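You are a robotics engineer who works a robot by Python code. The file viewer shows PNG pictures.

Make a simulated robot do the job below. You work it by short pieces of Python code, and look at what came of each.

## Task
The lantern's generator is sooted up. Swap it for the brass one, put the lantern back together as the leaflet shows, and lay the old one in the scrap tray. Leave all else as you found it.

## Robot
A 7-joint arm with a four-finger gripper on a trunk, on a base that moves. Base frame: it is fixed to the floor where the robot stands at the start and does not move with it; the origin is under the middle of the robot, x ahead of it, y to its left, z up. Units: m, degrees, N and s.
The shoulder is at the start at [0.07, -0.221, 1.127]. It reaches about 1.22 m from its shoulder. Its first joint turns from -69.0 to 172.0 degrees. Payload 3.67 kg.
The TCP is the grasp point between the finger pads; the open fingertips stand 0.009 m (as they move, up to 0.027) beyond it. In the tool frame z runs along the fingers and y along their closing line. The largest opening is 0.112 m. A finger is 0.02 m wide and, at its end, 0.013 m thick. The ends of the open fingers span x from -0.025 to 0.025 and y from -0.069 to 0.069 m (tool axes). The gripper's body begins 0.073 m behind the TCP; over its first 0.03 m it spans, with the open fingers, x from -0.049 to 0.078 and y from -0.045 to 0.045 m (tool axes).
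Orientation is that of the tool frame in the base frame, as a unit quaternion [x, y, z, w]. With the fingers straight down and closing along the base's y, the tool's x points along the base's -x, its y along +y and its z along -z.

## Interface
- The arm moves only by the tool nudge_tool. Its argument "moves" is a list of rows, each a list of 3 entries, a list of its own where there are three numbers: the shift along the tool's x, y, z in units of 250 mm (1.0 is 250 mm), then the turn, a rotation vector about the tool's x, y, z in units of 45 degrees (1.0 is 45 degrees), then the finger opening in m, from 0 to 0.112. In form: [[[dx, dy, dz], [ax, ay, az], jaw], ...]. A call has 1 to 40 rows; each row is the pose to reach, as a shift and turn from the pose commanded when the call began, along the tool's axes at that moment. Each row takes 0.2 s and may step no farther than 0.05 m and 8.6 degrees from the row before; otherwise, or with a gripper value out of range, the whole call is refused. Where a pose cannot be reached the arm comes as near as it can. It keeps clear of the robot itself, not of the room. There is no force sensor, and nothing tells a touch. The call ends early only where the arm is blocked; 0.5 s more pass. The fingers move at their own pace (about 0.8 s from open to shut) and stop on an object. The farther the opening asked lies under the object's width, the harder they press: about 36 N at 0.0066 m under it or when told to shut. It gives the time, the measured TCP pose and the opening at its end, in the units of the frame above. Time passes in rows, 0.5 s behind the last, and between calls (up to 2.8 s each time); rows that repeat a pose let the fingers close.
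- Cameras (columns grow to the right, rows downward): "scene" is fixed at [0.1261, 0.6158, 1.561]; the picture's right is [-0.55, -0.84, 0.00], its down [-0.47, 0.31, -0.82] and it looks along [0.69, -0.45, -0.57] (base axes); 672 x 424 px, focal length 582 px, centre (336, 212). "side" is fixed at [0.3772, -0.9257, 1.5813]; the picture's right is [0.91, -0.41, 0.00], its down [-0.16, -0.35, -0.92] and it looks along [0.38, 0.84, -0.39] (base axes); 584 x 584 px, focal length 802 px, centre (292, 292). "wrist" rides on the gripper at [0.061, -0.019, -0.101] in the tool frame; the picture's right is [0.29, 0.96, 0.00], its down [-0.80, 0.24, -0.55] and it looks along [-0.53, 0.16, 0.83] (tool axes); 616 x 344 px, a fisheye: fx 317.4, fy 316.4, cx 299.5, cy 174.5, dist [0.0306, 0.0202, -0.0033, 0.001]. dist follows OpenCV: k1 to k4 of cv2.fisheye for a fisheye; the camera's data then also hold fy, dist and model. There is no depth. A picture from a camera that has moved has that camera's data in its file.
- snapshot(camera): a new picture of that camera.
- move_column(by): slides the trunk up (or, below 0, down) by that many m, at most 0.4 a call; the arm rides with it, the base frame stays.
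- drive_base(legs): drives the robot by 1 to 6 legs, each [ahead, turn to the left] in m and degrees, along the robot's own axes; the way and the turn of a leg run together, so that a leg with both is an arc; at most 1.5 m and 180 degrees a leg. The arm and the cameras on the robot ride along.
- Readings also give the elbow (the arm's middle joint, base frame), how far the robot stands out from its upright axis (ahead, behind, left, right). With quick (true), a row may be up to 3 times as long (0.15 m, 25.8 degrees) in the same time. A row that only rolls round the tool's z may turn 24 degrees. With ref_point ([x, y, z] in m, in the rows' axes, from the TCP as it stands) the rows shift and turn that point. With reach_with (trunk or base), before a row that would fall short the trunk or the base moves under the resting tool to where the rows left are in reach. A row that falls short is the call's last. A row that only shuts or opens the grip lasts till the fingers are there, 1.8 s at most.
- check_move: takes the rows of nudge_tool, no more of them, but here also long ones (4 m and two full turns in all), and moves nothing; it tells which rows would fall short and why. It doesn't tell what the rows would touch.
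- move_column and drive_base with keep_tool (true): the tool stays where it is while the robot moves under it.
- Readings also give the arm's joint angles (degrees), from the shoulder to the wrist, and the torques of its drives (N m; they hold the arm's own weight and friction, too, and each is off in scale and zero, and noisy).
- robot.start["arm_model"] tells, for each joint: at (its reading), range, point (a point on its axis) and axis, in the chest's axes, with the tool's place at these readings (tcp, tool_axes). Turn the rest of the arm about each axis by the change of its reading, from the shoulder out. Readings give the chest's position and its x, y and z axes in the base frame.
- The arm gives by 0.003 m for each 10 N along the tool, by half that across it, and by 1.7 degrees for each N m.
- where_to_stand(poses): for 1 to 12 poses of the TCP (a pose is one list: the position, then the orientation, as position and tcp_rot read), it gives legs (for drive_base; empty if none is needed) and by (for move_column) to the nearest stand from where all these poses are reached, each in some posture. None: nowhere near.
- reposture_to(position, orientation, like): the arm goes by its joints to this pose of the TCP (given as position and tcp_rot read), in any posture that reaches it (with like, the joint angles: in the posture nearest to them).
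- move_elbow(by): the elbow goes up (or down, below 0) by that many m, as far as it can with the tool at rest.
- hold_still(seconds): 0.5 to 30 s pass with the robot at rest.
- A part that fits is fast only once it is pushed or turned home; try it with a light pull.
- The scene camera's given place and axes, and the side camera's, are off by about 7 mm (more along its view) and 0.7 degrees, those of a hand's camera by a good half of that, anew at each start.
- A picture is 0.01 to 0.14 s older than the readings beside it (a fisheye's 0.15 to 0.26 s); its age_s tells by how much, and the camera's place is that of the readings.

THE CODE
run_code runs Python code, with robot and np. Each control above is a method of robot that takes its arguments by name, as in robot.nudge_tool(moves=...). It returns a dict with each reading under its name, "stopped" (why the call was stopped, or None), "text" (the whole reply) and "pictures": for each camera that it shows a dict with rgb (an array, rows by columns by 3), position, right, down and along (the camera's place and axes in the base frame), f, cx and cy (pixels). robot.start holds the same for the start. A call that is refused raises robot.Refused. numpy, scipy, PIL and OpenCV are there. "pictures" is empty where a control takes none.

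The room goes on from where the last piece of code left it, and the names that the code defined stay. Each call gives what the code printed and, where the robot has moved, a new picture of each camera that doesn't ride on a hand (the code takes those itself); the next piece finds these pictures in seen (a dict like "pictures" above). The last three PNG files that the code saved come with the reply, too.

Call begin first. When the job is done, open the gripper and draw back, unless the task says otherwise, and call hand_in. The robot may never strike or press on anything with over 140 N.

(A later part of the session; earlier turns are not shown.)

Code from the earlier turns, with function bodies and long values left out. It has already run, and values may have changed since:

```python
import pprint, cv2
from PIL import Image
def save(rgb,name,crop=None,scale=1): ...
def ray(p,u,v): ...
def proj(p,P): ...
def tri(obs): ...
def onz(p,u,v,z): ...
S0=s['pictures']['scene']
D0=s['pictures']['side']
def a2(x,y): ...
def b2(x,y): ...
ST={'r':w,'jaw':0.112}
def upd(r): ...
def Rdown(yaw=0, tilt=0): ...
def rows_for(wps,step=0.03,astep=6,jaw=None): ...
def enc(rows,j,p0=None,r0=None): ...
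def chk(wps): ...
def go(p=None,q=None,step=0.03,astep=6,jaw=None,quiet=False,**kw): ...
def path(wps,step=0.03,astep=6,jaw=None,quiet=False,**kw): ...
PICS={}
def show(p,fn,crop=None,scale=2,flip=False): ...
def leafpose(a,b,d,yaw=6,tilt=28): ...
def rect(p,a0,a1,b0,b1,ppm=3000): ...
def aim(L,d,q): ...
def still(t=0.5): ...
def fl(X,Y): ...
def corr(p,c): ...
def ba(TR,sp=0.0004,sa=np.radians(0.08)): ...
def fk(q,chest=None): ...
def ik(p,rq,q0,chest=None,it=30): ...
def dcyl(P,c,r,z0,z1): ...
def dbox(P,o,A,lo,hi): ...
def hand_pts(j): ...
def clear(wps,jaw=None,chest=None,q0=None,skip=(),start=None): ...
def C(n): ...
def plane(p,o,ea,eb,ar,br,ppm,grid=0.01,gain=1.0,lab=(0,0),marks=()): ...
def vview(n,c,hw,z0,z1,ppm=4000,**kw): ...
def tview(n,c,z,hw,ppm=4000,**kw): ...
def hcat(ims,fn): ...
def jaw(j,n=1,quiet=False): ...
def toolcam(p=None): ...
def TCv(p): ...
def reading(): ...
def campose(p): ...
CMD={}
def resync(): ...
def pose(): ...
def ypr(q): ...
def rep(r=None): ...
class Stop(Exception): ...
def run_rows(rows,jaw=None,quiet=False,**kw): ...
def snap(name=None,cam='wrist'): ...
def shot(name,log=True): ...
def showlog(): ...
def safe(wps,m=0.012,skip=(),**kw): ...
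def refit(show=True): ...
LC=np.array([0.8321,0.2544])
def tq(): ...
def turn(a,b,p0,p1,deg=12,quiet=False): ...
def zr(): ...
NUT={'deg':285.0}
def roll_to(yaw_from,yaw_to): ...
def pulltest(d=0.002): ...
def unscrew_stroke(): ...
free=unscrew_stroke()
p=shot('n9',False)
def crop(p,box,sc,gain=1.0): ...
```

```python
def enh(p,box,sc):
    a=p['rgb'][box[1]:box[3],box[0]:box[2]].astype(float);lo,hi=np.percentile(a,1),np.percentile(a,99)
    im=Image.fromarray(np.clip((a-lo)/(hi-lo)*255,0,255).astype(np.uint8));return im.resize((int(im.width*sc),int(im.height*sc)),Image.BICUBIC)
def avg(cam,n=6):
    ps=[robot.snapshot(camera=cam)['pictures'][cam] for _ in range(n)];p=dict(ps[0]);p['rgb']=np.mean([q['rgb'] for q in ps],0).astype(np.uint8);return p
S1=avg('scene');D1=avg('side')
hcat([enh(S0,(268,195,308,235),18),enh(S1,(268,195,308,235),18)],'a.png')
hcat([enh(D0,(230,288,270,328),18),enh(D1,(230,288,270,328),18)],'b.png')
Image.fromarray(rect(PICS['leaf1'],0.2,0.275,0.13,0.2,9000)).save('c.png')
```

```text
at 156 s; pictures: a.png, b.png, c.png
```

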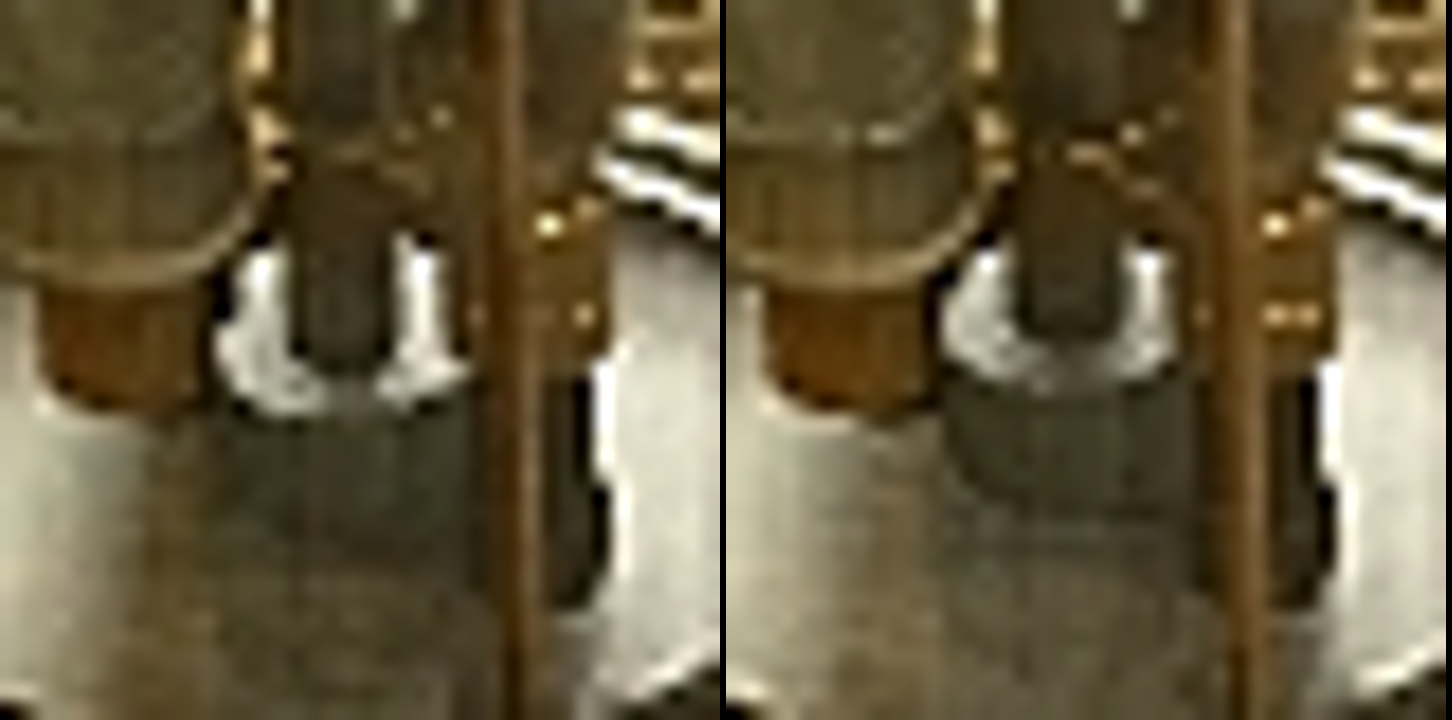

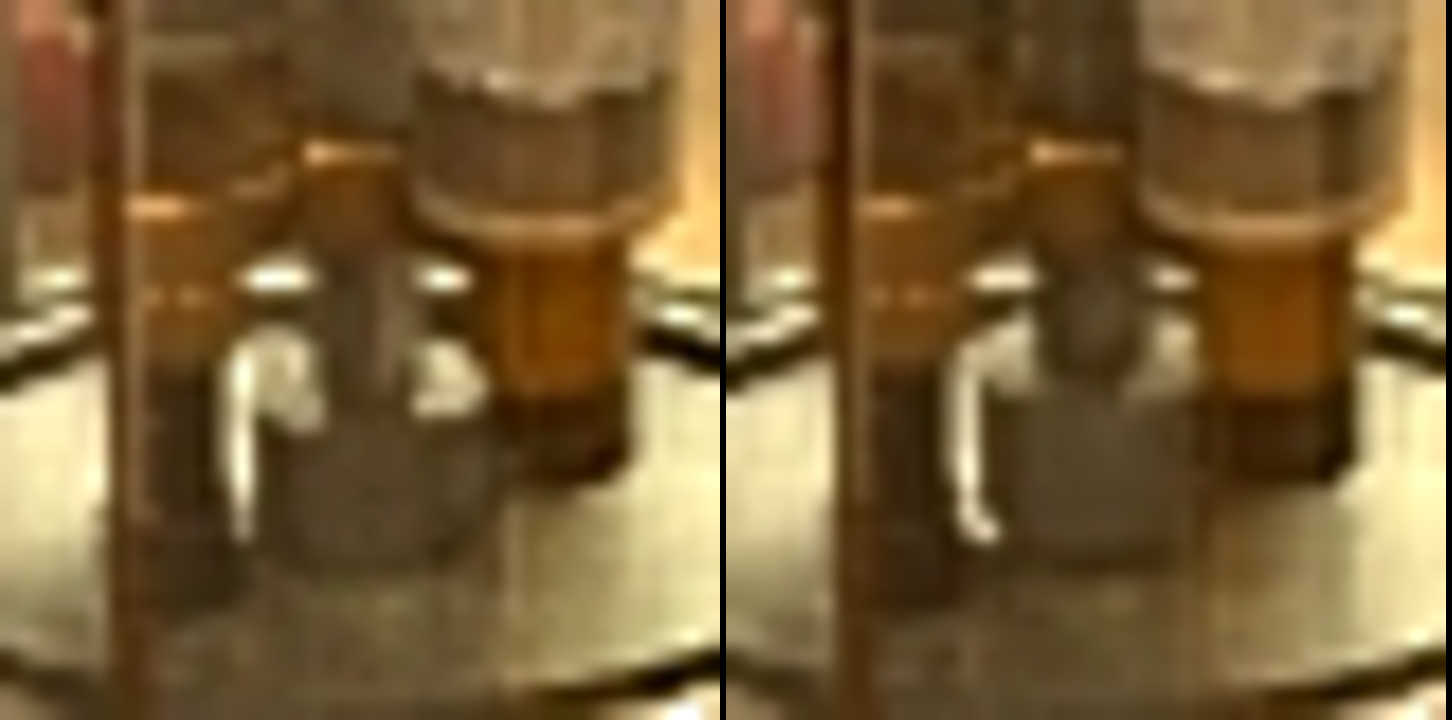

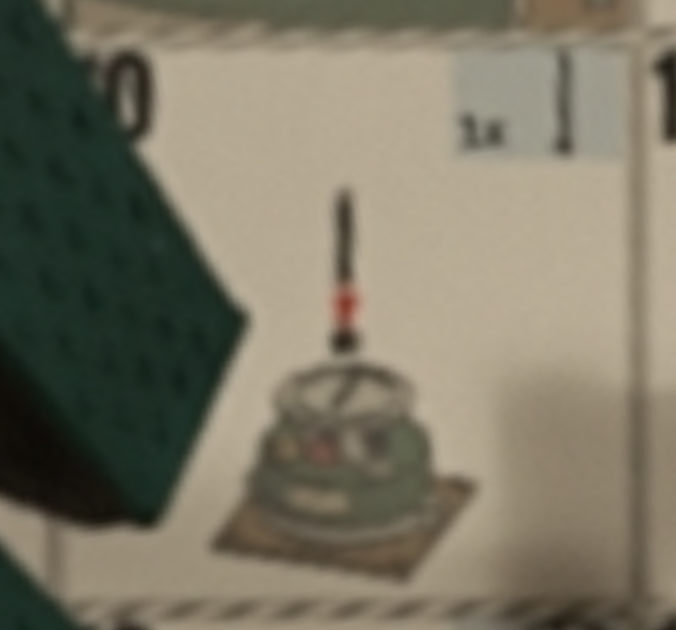

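```python
def yerr():
    a=np.degrees((reading()[1]*CMD['r'].inv()).as_rotvec()[2])
    b=np.degrees((campose(robot.snapshot(camera='wrist')['pictures']['wrist'])[1]*CMD['r'].inv()).as_rotvec()[2])
    return round(a,2),round(b,2)
def zn(): return 1.193+NUT['deg']/360*0.00125
def screw(y,steps,deg=8):
    for d in steps:
        z0=pose()[0][2];NUT['deg']+=d
        turn(y,y+d,(*LC,z0),(*LC,z0+d/360*0.00125),deg=deg,quiet=True);y+=d
        print(NUT['deg'],'yaw',y,'z',zr(),'cmd',round(pose()[0][2],4),'yerr',yerr(),'tq7',tq()[6],'open',ST['r']['opening'])
    return y
go((*LC,zn()),quiet=True)
y=screw(51.5,[-100]*3)
jaw(0.04,quiet=True);roll_to(-248.5,51.5);jaw(0.0)
y=screw(51.5,[-100]*3)
jaw(0.04,quiet=True);roll_to(-248.5,51.5);jaw(0.0)
y=screw(51.5,[-100,-80])
jaw(0.04,quiet=True);roll_to(y,21.5);jaw(0.0)
y=screw(21.5,[-30,-15,-15,-15,-10,-10,-5,-5])
```

```text
785.0 yaw -48.5 z 1.1965 cmd 1.1957 yerr (np.float64(0.09), np.float64(0.1)) tq7 -0.09 open 0.0217
685.0 yaw -148.5 z 1.1961 cmd 1.1954 yerr (np.float64(0.3), np.float64(0.27)) tq7 -0.01 open 0.0217
585.0 yaw -248.5 z 1.1948 cmd 1.195 yerr (np.float64(-0.06), np.float64(0.09)) tq7 0.04 open 0.0217
t 171.0 cmd [0.8321 0.2544 1.195 ] [51.5  0.   0. ] err mm [-1.   1.   0.5] deg [0.36 0.05 0.2 ] open 0.0219 q [ 107   42   82   97  103   92 -158] 
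485.0 yaw -48.5 z 1.1951 cmd 1.1947 yerr (np.float64(0.34), np.float64(0.34)) tq7 0.11 open 0.0219
385.0 yaw -148.5 z 1.1945 cmd 1.1943 yerr (np.float64(0.19), np.float64(0.25)) tq7 0.27 open 0.0219
285.0 yaw -248.5 z 1.1941 cmd 1.194 yerr (np.float64(0.01), np.float64(0.08)) tq7 -0.23 open 0.0219
t 185.8 cmd [0.8321 0.2544 1.194 ] [51.5  0.   0. ] err mm [-0.8  0.1  0. ] deg [-0.11 -0.31  0.45] open 0.0233 q [ 107   42   82   97  102   92 -158] 
185.0 yaw -48.5 z 1.1948 cmd 1.1936 yerr (np.float64(0.09), np.float64(0.15)) tq7 -0.09 open 0.0225
105.0 yaw -128.5 z 1.1946 cmd 1.1934 yerr (np.float64(0.09), np.float64(0.12)) tq7 0.06 open 0.0225
t 194.8 cmd [0.8321 0.2544 1.1934] [21.5  0.   0. ] err mm [0.3 0.8 1.8] deg [0.34 0.06 0.18] open 0.0221 q [ 109   42   80   96  104   91 -129] 
75.0 yaw -8.5 z 1.195 cmd 1.1933 yerr (np.float64(0.12), np.float64(0.18)) tq7 -0.11 open 0.022
60.0 yaw -23.5 z 1.195 cmd 1.1932 yerr (np.float64(-0.04), np.float64(0.06)) tq7 0.12 open 0.022
45.0 yaw -38.5 z 1.1949 cmd 1.1932 yerr (np.float64(-0.04), np.float64(0.11)) tq7 -0.18 open 0.022
30.0 yaw -53.5 z 1.1949 cmd 1.1931 yerr (np.float64(0.01), np.float64(-0.07)) tq7 0.03 open 0.022
20.0 yaw -63.5 z 1.1948 cmd 1.1931 yerr (np.float64(-0.1), np.float64(-0.03)) tq7 0.11 open 0.022
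10.0 yaw -73.5 z 1.1948 cmd 1.193 yerr (np.float64(0.08), np.float64(0.14)) tq7 0.04 open 0.022
5.0 yaw -78.5 z 1.1948 cmd 1.193 yerr (np.float64(0.11), np.float64(0.23)) tq7 0.12 open 0.022
0.0 yaw -83.5 z 1.1948 cmd 1.193 yerr (np.float64(0.15), np.float64(0.23)) tq7 0.12 open 0.022
at 201 s; pictures: scene, side
```

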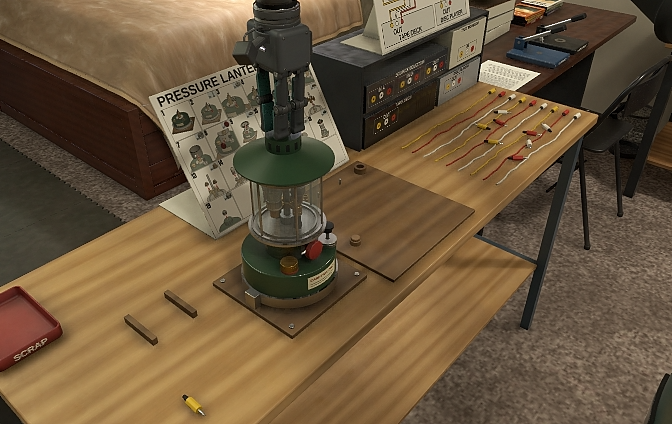

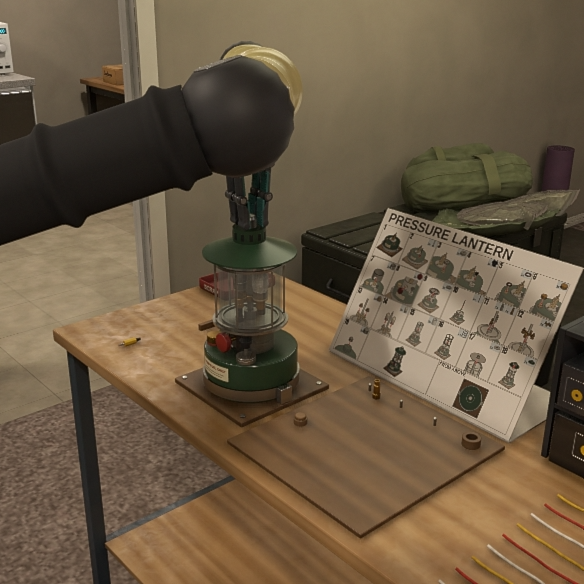

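```python
def yerr():
    return round(float(np.degrees((campose(robot.snapshot(camera='wrist')['pictures']['wrist'])[1]*CMD['r'].inv()).as_rotvec()[2])),3)
shot('n10',False);e0=yerr()
for k in range(6):
    y=screw(y,[-2.5])
    if yerr()-e0>0.45: break
shot('n11',False)
D1=avg('side');S1=avg('scene')
hcat([crop(S0,(225,110,345,260),6,1.2),crop(S1,(225,110,345,260),6,1.2)],'a.png')
hcat([enh(D0,(230,288,270,328),12),enh(D1,(230,288,270,328),12)],'b.png')
hcat([crop(PICS[n],(250,40,360,110),3.4,2.0).rotate(180) for n in['n5','n10','n11']],'c.png')
```

```text
-2.5 yaw -86.0 z 1.1948 cmd 1.193 yerr 0.38 tq7 0.17 open 0.022
-5.0 yaw -88.5 z 1.1948 cmd 1.193 yerr 0.31 tq7 0.1 open 0.022
-7.5 yaw -91.0 z 1.1948 cmd 1.193 yerr 0.47 tq7 0.07 open 0.022
-10.0 yaw -93.5 z 1.1948 cmd 1.193 yerr 0.481 tq7 -0.05 open 0.022
-12.5 yaw -96.0 z 1.1948 cmd 1.193 yerr 0.562 tq7 0.12 open 0.022
at 204 s; pictures: scene, side, a.png, b.png, c.png
```

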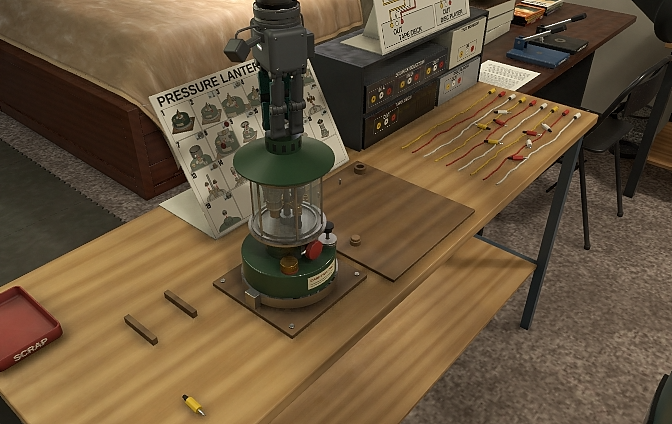

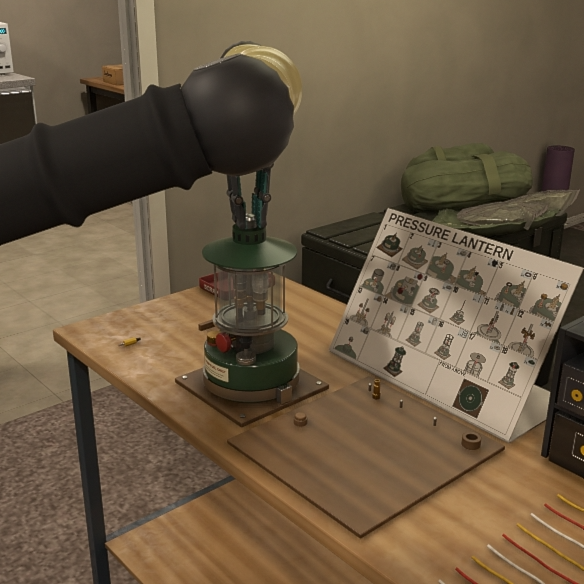

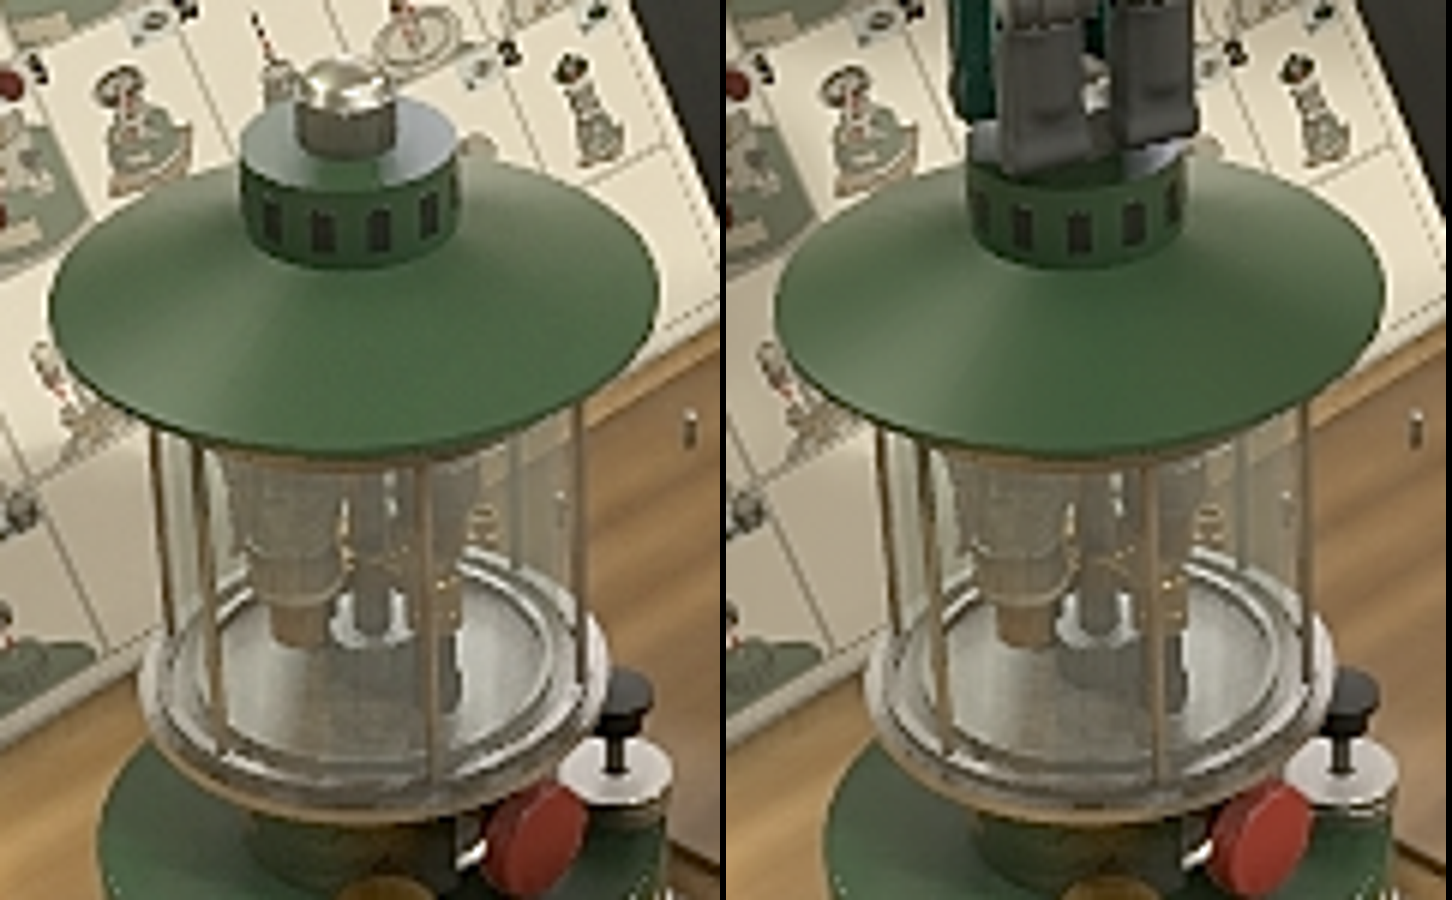

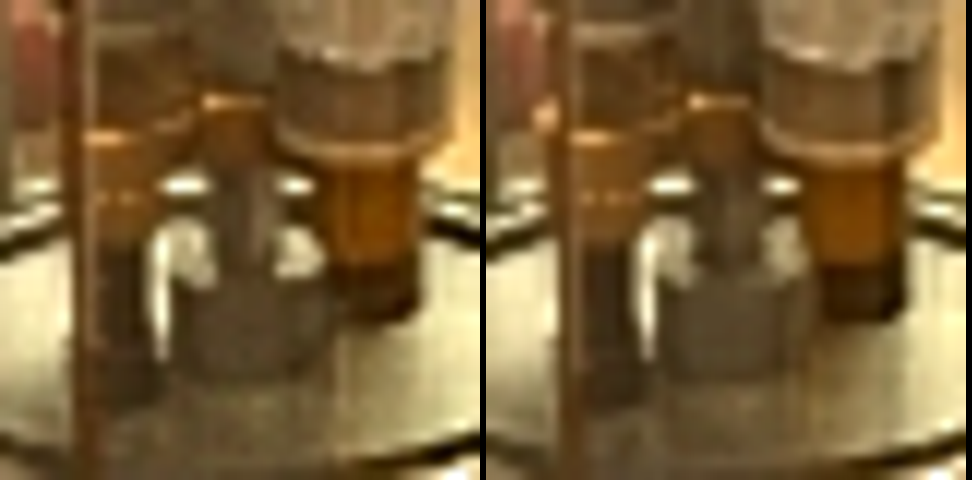

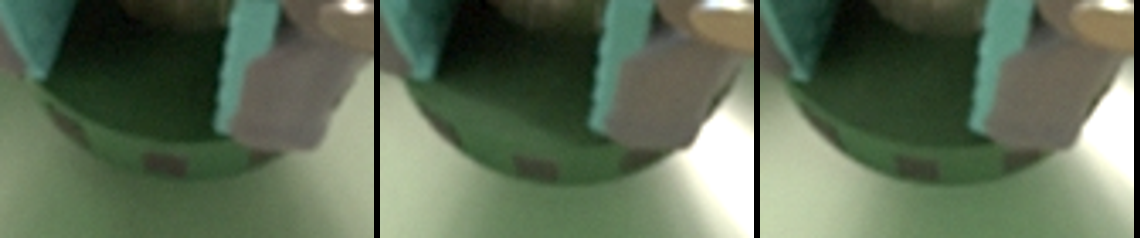

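```python
y=screw(y,[1.0])
z0=zr();p0=pose()[0]
for d in [2,3,4,5,6]:
    go(p0+[0,0,d*1e-3],quiet=True);print(d,round((zr()-z0)*1e3,2),tq(),ST['r']['opening'])
    if zr()-z0>0.001: break
p=shot('n12',False);show(p,'a.png',flip=True)
```

```text
-11.5 yaw -95.0 z 1.1948 cmd 1.193 yerr 0.009 tq7 -0.21 open 0.022
2 0.0 [37.38 -8.56 14.32 -6.57  0.48 -0.4  -0.22] 0.022
3 0.0 [38.77 -8.38 15.84 -8.42  0.38 -0.69  0.  ] 0.022
4 0.0 [39.77 -7.23 16.66 -8.53  0.46 -0.9  -0.1 ] 0.022
5 0.0 [40.88 -8.39 17.66 -9.69  0.24 -0.82 -0.18] 0.022
6 0.0 [ 43.57  -5.14  17.91 -12.88  -0.47  -0.79  -0.13] 0.022
at 207 s; pictures: scene, side, a.png
```

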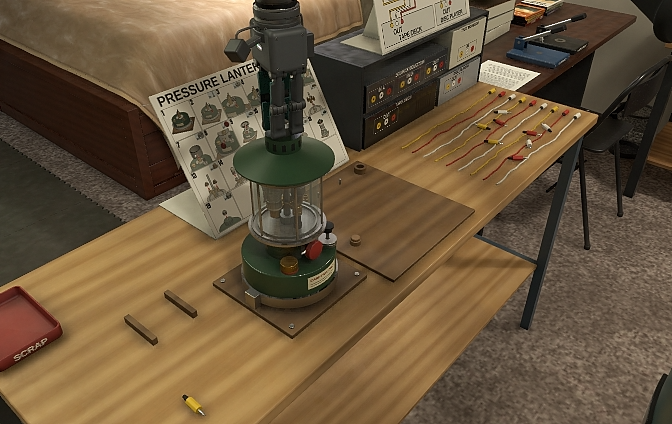

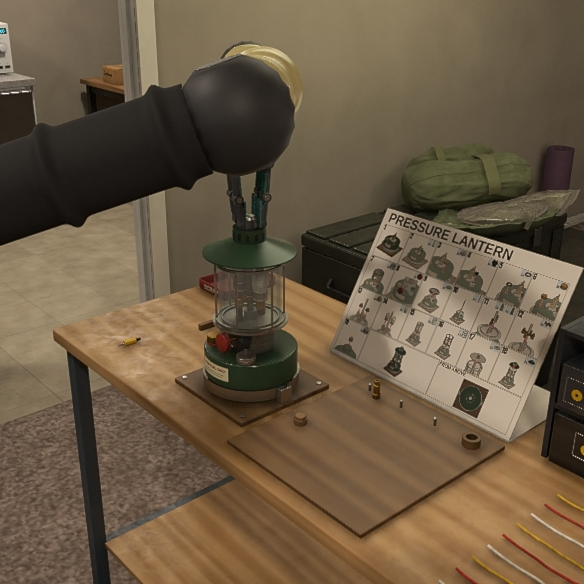

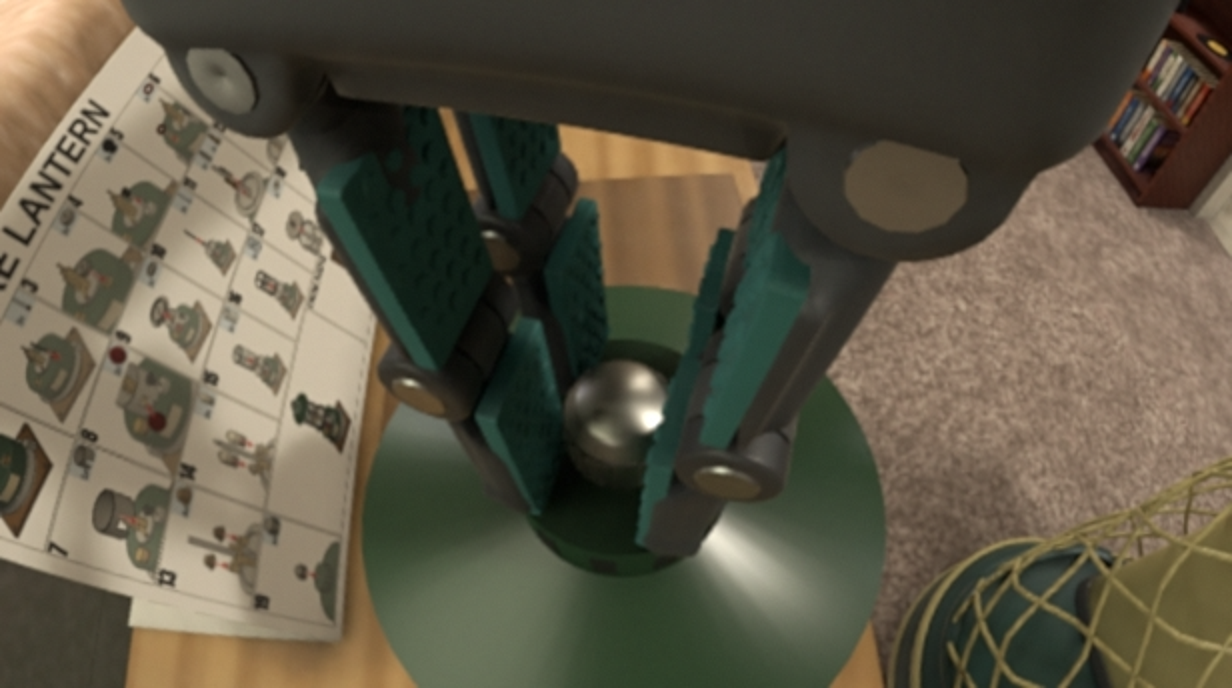

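```python
go(p0,quiet=True);print(yerr())
ims=[crop(snap(),(250,40,360,110),2.7,2.0).rotate(180)]
for k in range(4):
    y=screw(y,[1.0,1.5] if k==0 else [2.5,2.5]);still();ims.append(crop(snap(),(250,40,360,110),2.7,2.0).rotate(180))
hcat(ims,'a.png')
```

```text
0.254
-10.5 yaw -94.0 z 1.1948 cmd 1.193 yerr -0.214 tq7 -0.1 open 0.022
-9.0 yaw -92.5 z 1.1948 cmd 1.193 yerr -0.193 tq7 -0.18 open 0.022
-6.5 yaw -90.0 z 1.1948 cmd 1.193 yerr -0.118 tq7 0.13 open 0.022
-4.0 yaw -87.5 z 1.1948 cmd 1.193 yerr -0.201 tq7 0.12 open 0.022
-1.5 yaw -85.0 z 1.1948 cmd 1.193 yerr -0.162 tq7 0.18 open 0.022
1.0 yaw -82.5 z 1.1948 cmd 1.193 yerr 0.05 tq7 -0.08 open 0.022
3.5 yaw -80.0 z 1.1948 cmd 1.193 yerr -0.076 tq7 0.11 open 0.022
6.0 yaw -77.5 z 1.1948 cmd 1.193 yerr -0.105 tq7 -0.03 open 0.022
at 213 s; pictures: scene, side, a.png
```

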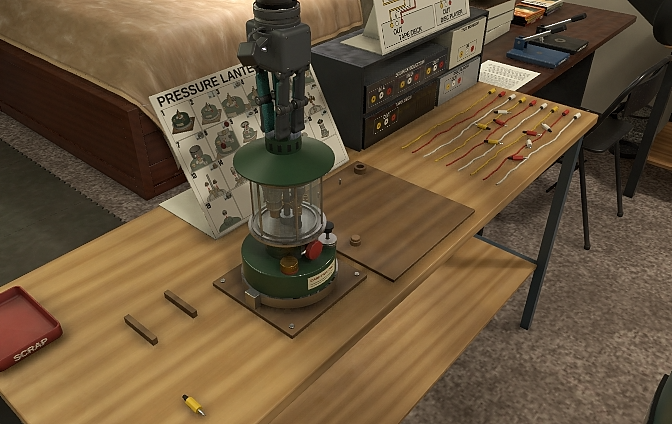

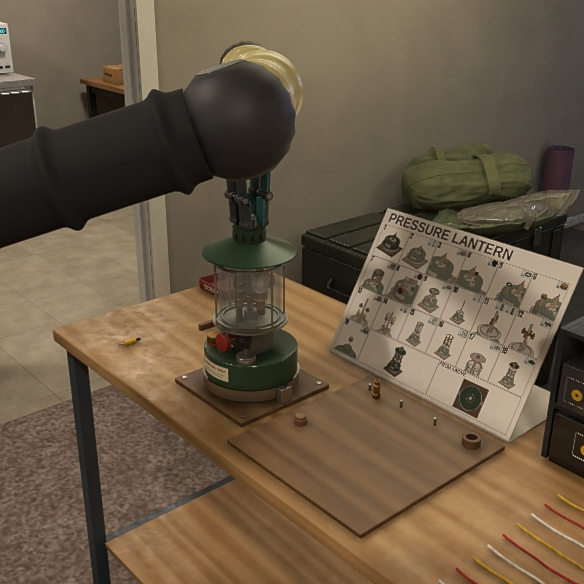

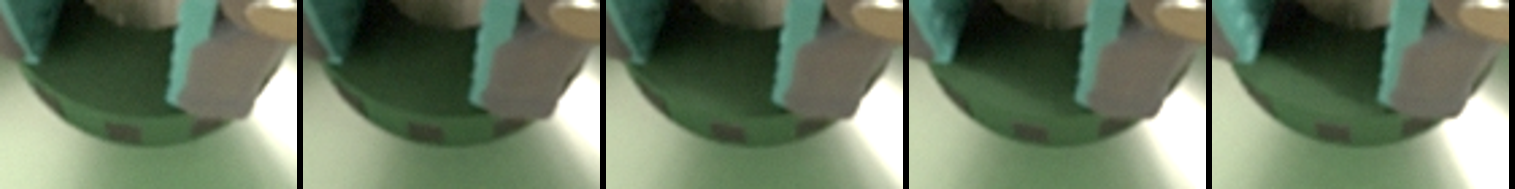

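```python
def slot(p=None):
    # angle of the chimney slots relative to the hand (mod 30 deg)
    p=TCv(p or snap());a=np.radians(np.arange(-40,5,0.5));zz=np.arange(0.038,0.049,0.001)
    P=np.stack([0.0278*np.cos(a)[None]+0*zz[:,None],0.0278*np.sin(a)[None]+0*zz[:,None],zz[:,None]+0*a[None]],-1)
    uv=proj(p,P).astype(np.float32);im=cv2.remap(p['rgb'].astype(np.float32),uv[...,0],uv[...,1],cv2.INTER_LINEAR)
    g=((im[...,1]-im[...,0])/(im.sum(-1)+1)).mean(0)[10:70];aa=a[10:70]
    return round(float(np.degrees(np.angle(-(g*np.exp(12j*aa)).sum()))/12),1)
print([slot(PICS[n]) for n in['n5','n6','n8','n9','n10','n11']])
ims=[]
for k in range(12):
    y=screw(y,[-5]);still();p=snap();e=yerr();print('    slot',slot(p),e)
    ims.append(crop(p,(250,40,360,170),2.2,2.0).rotate(180))
    if e>1.2: break
hcat(ims[-6:],'a.png')
```

```text
[-9.9, -9.9, -9.9, -8.0, -7.6, -7.3]
1.0 yaw -82.5 z 1.1948 cmd 1.193 yerr 0.45 tq7 0.1 open 0.022
    slot -6.6 0.355
-4.0 yaw -87.5 z 1.1948 cmd 1.193 yerr 0.535 tq7 0.15 open 0.022
    slot -6.6 0.465
-9.0 yaw -92.5 z 1.1948 cmd 1.193 yerr 0.452 tq7 0.2 open 0.022
    slot -6.5 0.27
-14.0 yaw -97.5 z 1.1948 cmd 1.193 yerr 0.648 tq7 0.29 open 0.022
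    slot -6.3 0.49
-19.0 yaw -102.5 z 1.1948 cmd 1.1929 yerr 0.628 tq7 0.24 open 0.022
    slot -6.9 0.311
-24.0 yaw -107.5 z 1.1947 cmd 1.1929 yerr 0.72 tq7 0.17 open 0.022
    slot -9.4 0.428
-29.0 yaw -112.5 z 1.1947 cmd 1.1929 yerr 0.358 tq7 0.3 open 0.022
    slot -12.5 0.173
-34.0 yaw -117.5 z 1.1947 cmd 1.1929 yerr 0.591 tq7 0.2 open 0.022
    slot -14.5 0.372
-39.0 yaw -122.5 z 1.1947 cmd 1.1929 yerr 0.743 tq7 0.11 open 0.022
    slot 12.6 0.361
-44.0 yaw -127.5 z 1.1947 cmd 1.1928 yerr 0.729 tq7 0.34 open 0.022
    slot 10.1 0.514
-49.0 yaw -132.5 z 1.1947 cmd 1.1928 yerr 0.604 tq7 0.29 open 0.022
    slot 6.3 0.274
-54.0 yaw -137.5 z 1.1947 cmd 1.1928 yerr 0.711 tq7 0.31 open 0.022
    slot 4.0 0.5
at 225 s; pictures: scene, side, a.png
```

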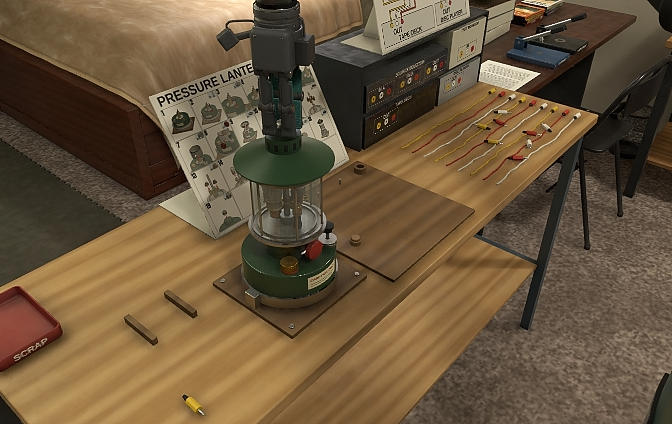

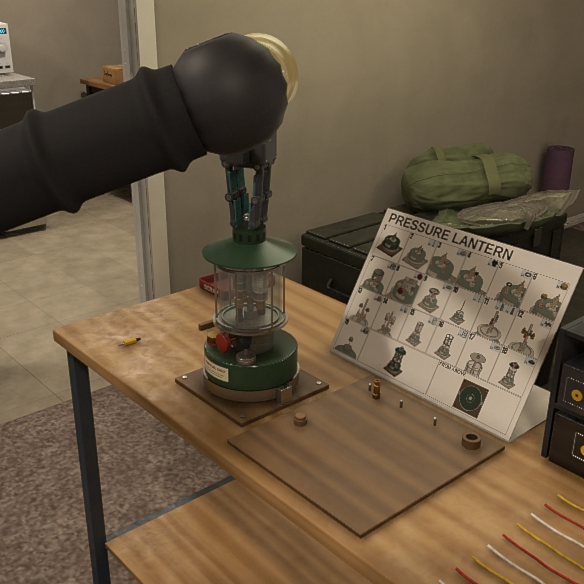

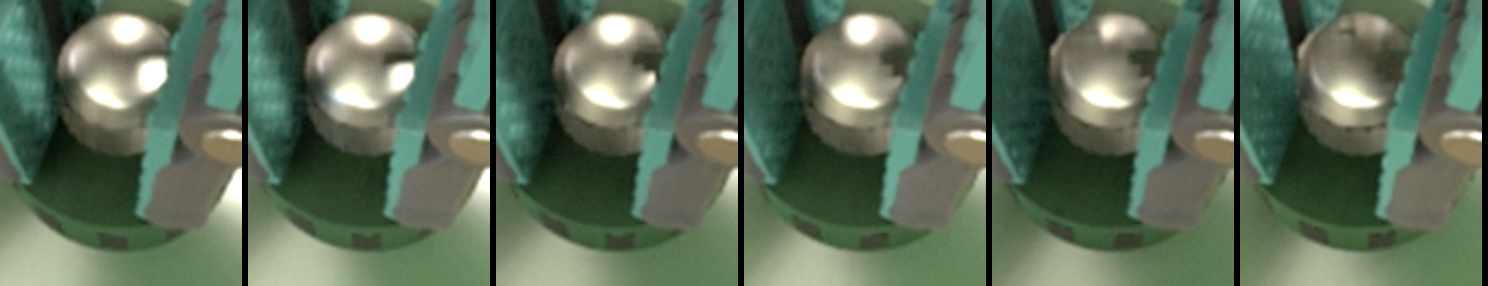

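```python
for k in range(5):
    y=screw(y,[4]);still();p=snap();e=yerr();print('    slot',slot(p),e)
```

```text
-50.0 yaw -133.5 z 1.1947 cmd 1.1928 yerr -0.088 tq7 -0.26 open 0.022
    slot 7.7 0.139
-46.0 yaw -129.5 z 1.1938 cmd 1.1928 yerr -0.189 tq7 -0.36 open 0.0209
    slot 8.2 0.119
-42.0 yaw -125.5 z 1.1939 cmd 1.1929 yerr -0.128 tq7 -0.14 open 0.0209
    slot 8.7 0.195
-38.0 yaw -121.5 z 1.1939 cmd 1.1929 yerr 0.017 tq7 -0.18 open 0.0209
    slot 8.7 0.199
-34.0 yaw -117.5 z 1.1939 cmd 1.1929 yerr -0.353 tq7 -0.14 open 0.0209
    slot 9.1 -0.086
at 230 s; pictures: scene, side
```

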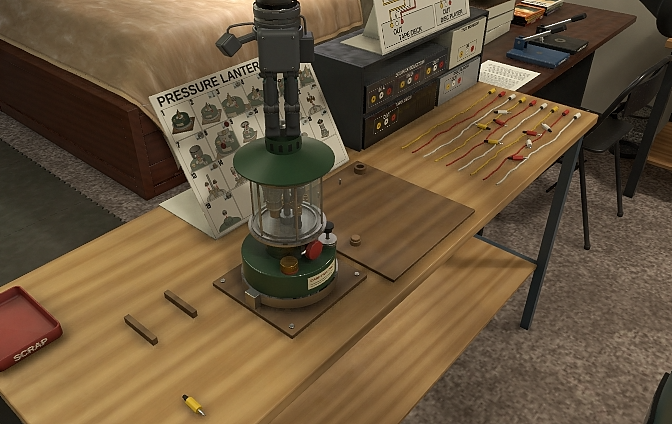

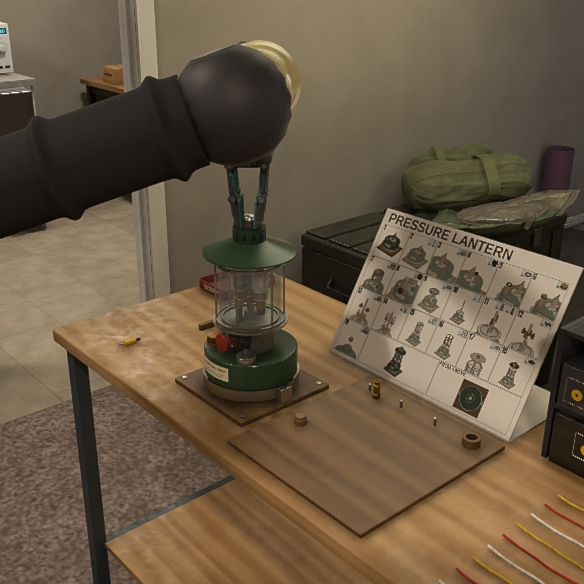

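```python
jaw(0.08,quiet=True);shot('n13',False)
roll_to(y,-60);y=-60
go((*LC,1.168),step=0.01);e0=yerr();print(e0,tq())
jaw(0.0);p=shot('h0',False);show(p,'a.png',flip=True);print(yerr())
HD=0
for k in range(10):
    turn(y,y-5,(*LC,1.168),(*LC,1.168),deg=2.5,quiet=True);y-=5;HD-=5
    e=yerr();print(HD,'z',zr(),'yerr',e,'tq7',tq()[6],'open',ST['r']['opening'])
    if e>1.15: break
p=shot('h1',False);show(p,'b.png',flip=True);print(yerr())
```

```text
t 233.8 cmd [0.8321 0.2544 1.168 ] [-60.   0.   0.] err mm [0.9 0.4 0.7] deg [ 0.16  0.04 -0.  ] open 0.0803 q [111  42  74  97 105  86 -48] 
0.112 [34.44 -6.24 13.03 -5.22  0.47 -0.84  0.1 ]
t 234.9 cmd [0.8321 0.2544 1.168 ] [-60.   0.   0.] err mm [-0.3 -0.6  1. ] deg [ 0.08 -0.31 -0.  ] open 0.0535 q [111  42  74  97 105  86 -47] 
0.019
-5 z 1.169 yerr 0.712 tq7 0.1 open 0.0535
-10 z 1.169 yerr 0.509 tq7 0.09 open 0.0535
-15 z 1.169 yerr 0.395 tq7 0.42 open 0.0535
-20 z 1.169 yerr 0.69 tq7 0.28 open 0.0535
-25 z 1.169 yerr 0.728 tq7 0.44 open 0.0535
-30 z 1.169 yerr 0.831 tq7 0.18 open 0.0535
-35 z 1.1689 yerr 0.908 tq7 0.36 open 0.0535
-40 z 1.1689 yerr 0.885 tq7 0.19 open 0.0535
-45 z 1.1689 yerr 0.434 tq7 0.37 open 0.0535
-50 z 1.1689 yerr 1.098 tq7 0.61 open 0.0535
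0.729
at 243 s; pictures: scene, side, a.png, b.png
```

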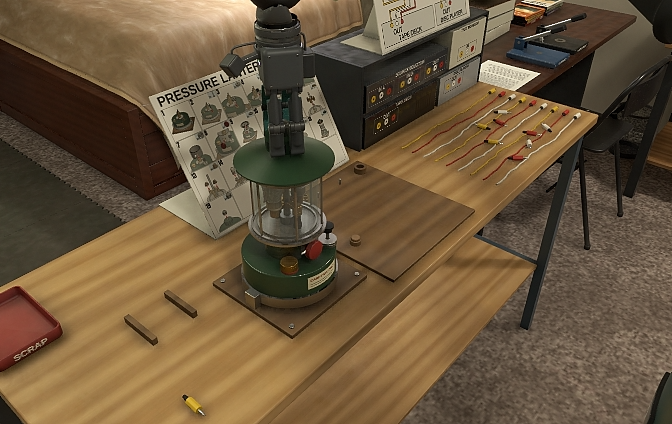

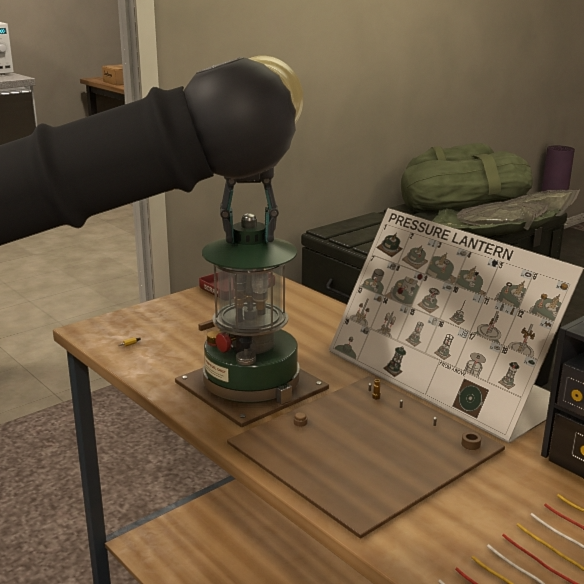

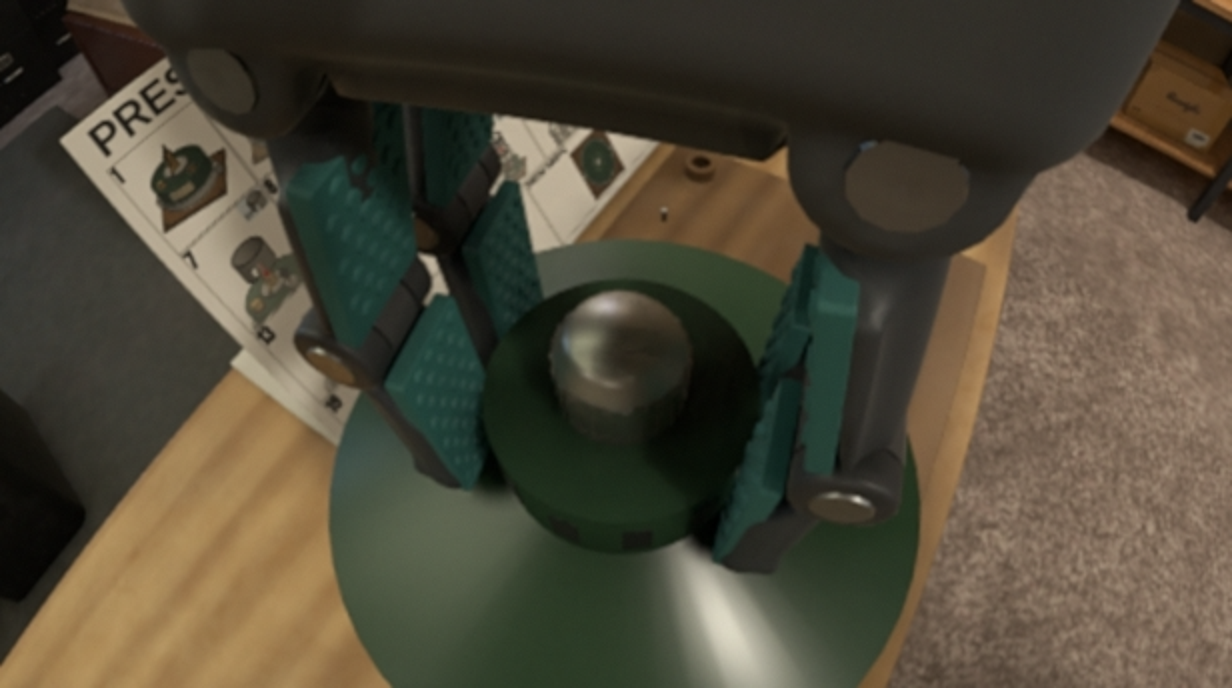

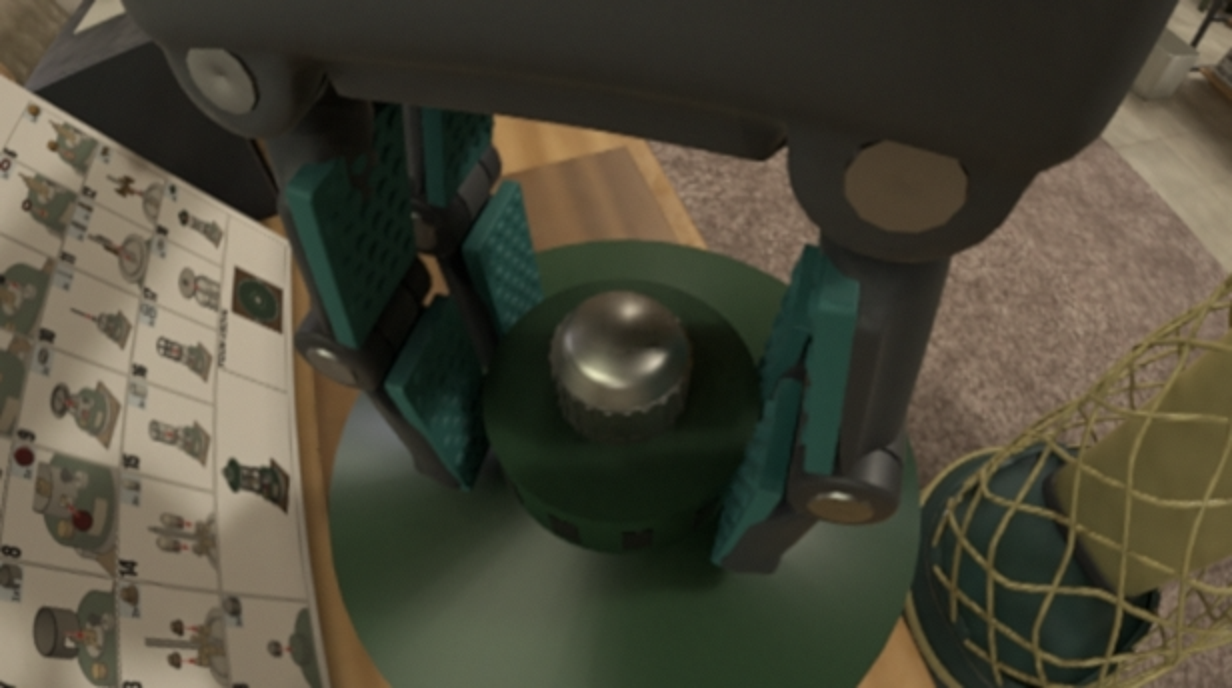

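```python
turn(y,y+0.7,(*LC,1.168),(*LC,1.168),quiet=True);y+=0.7
jaw(0.08,quiet=True);go((*LC,1.193),step=0.012,quiet=True)
roll_to(y,-188.5);y=-188.5;jaw(0.04,quiet=True);jaw(0.0)
NUT['deg']=0;still();print('slot',slot())
for k in range(6):
    y=screw(y,[5]);still();p=snap();print('    slot',slot(p))
```

```text
t 247.1 cmd [0.8321 0.2544 1.193 ] [171.5   0.    0. ] err mm [-1.3  0.2  1.1] deg [ 0.23 -0.02 -0.22] open 0.0222 q [120  39  63  96 112  81  79] 
slot -12.0
5 yaw -183.5 z 1.1941 cmd 1.193 yerr -0.499 tq7 -0.19 open 0.0222
    slot -7.8
10 yaw -178.5 z 1.1941 cmd 1.193 yerr -0.346 tq7 -0.24 open 0.0222
    slot -3.0
15 yaw -173.5 z 1.1941 cmd 1.1931 yerr 0.237 tq7 -0.37 open 0.0222
    slot 1.5
20 yaw -168.5 z 1.1941 cmd 1.1931 yerr -0.019 tq7 -0.1 open 0.0222
    slot 6.0
25 yaw -163.5 z 1.1941 cmd 1.1931 yerr -0.273 tq7 -0.06 open 0.0222
    slot 10.3
30 yaw -158.5 z 1.1941 cmd 1.1931 yerr -0.206 tq7 -0.2 open 0.0222
    slot -13.4
at 254 s; pictures: scene, side
```

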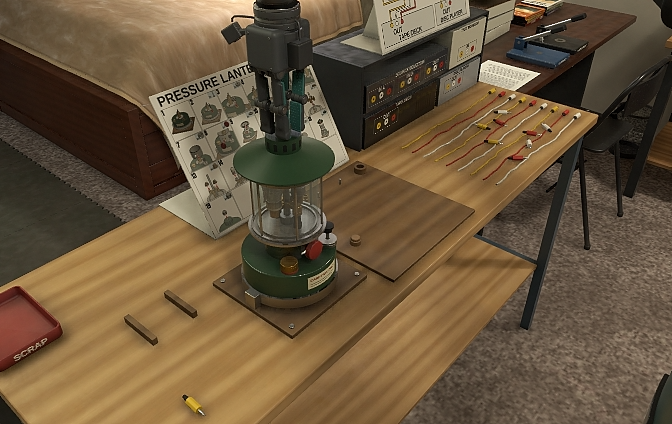

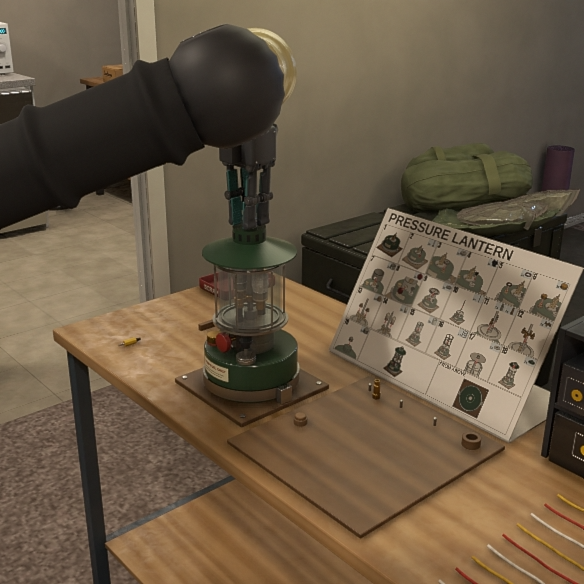

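```python
zc=pose()[0][2]+0.0015;go((*LC,zc),quiet=True);free=None
for k in range(4):
    d=60 if k<3 else 30
    turn(y,y+d,(*LC,zc),(*LC,zc+d/360*0.00125),quiet=True);y+=d;zc+=d/360*0.00125;NUT['deg']+=d
    t=pulltest(0.0012);print(NUT['deg'],'z',zr(),'cmd',round(zc,4),'pull',t,'slot',slot())
    if t>0.7: free=y;break
if free is None: free=unscrew_stroke()
print(free);p=shot('n14',False);show(p,'a.png',flip=True)
```

```text
90 z 1.1943 cmd 1.1948 pull 0.0 slot -13.9
150 z 1.1945 cmd 1.195 pull 0.0 slot -13.9
210 z 1.1944 cmd 1.1952 pull 0.0 slot -13.8
240 z 1.1945 cmd 1.1953 pull 0.0 slot -14.1
t 270.2 cmd [0.8321 0.2544 1.1938] [111.5   0.    0. ] err mm [ 0.4 -1.6  0.4] deg [-0.   -0.41 -0.06] open 0.0225 q [125  37  56  97 116  77 137] 
300 z 1.1944 cmd 1.1955 pull 0.0 open 0.0219
360 z 1.1946 cmd 1.1957 pull 0.0 open 0.0219
420 z 1.1941 cmd 1.1959 pull 0.0 open 0.0219
480 z 1.1943 cmd 1.1961 pull 0.0 open 0.0215
540 z 1.1945 cmd 1.1963 pull 0.0 open 0.0215
None
at 284 s; pictures: scene, side, a.png
```

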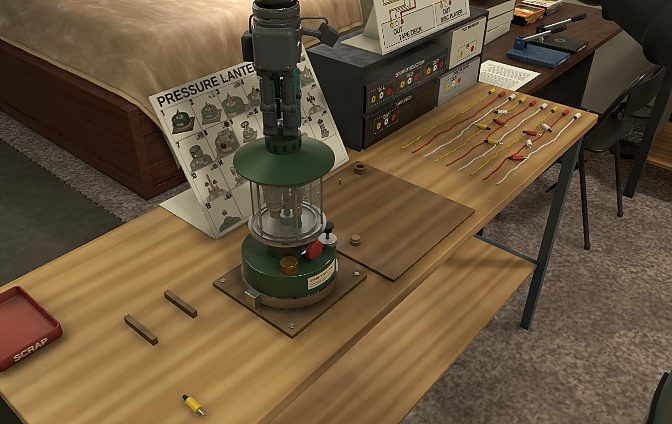

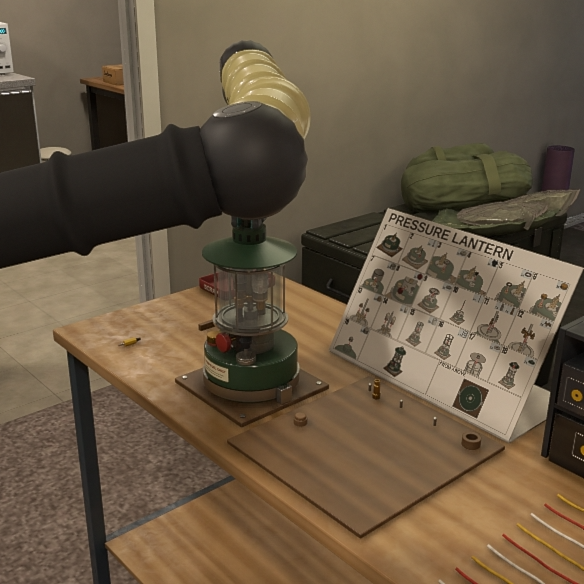

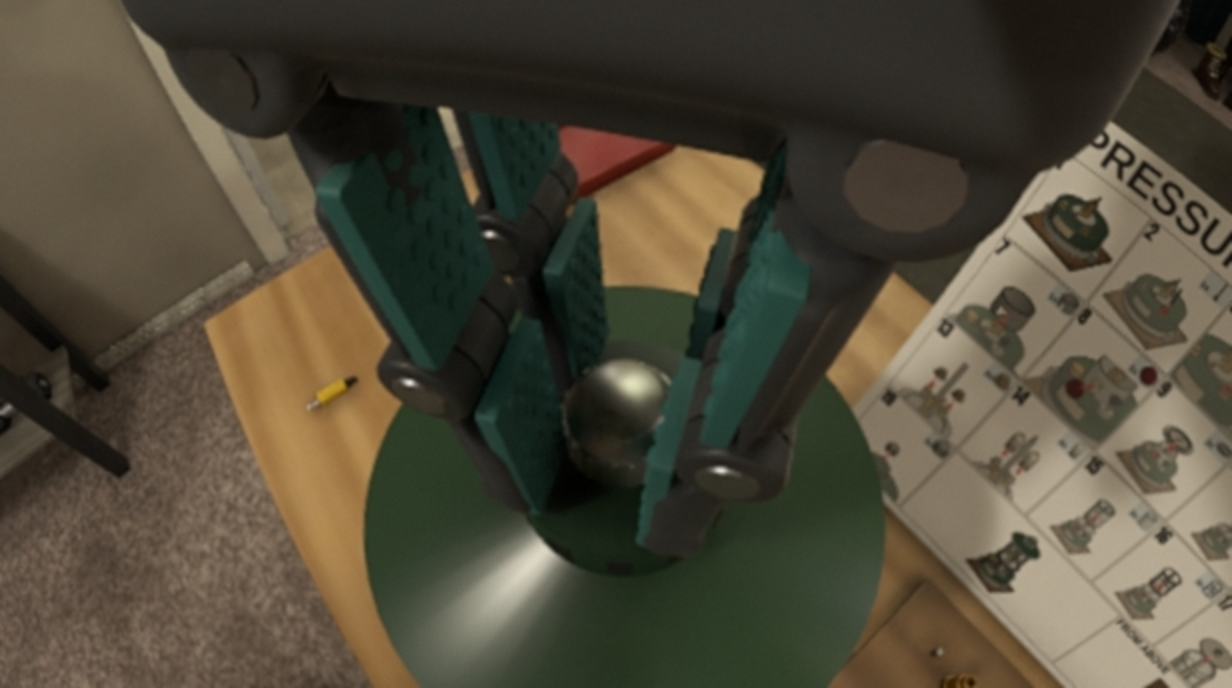

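```python
def unscrew_stroke():
    zc=zn()
    go((*LC,zc),quiet=True);jaw(0.04,quiet=True);roll_to(51.5,-248.5);jaw(0.0)
    zc+=0.0015;go((*LC,zc),quiet=True);y=-248.5
    for k in range(6):
        turn(y,y+50,(*LC,zc),(*LC,zc+0.000174),quiet=True);y+=50;zc+=0.000174;NUT['deg']+=50
        t=pulltest(0.0012)
        print(NUT['deg'],'z',zr(),'cmd',round(zc,4),'pull',t,'open',ST['r']['opening'],'slot',slot())
        if t>0.7: return y
    return None
free=unscrew_stroke();print(free)
```

```text
t 290.1 cmd [0.8321 0.2544 1.1949] [111.5   0.    0. ] err mm [-0.2  0.6  0.2] deg [ 0.25 -0.03  0.01] open 0.0217 q [124  38  57  97 116  78 137] 
590 z 1.1953 cmd 1.1965 pull 0.0 open 0.0217 slot 5.0
640 z 1.1954 cmd 1.1967 pull 0.0 open 0.0217 slot -4.3
690 z 1.1956 cmd 1.1969 pull 0.0 open 0.0217 slot -13.6
740 z 1.1957 cmd 1.1971 pull 0.0 open 0.0217 slot 4.7
790 z 1.1959 cmd 1.1972 pull 0.0 open 0.0217 slot -4.8
840 z 1.196 cmd 1.1974 pull 0.0 open 0.0217 slot -13.9
None
at 306 s; pictures: scene, side
```

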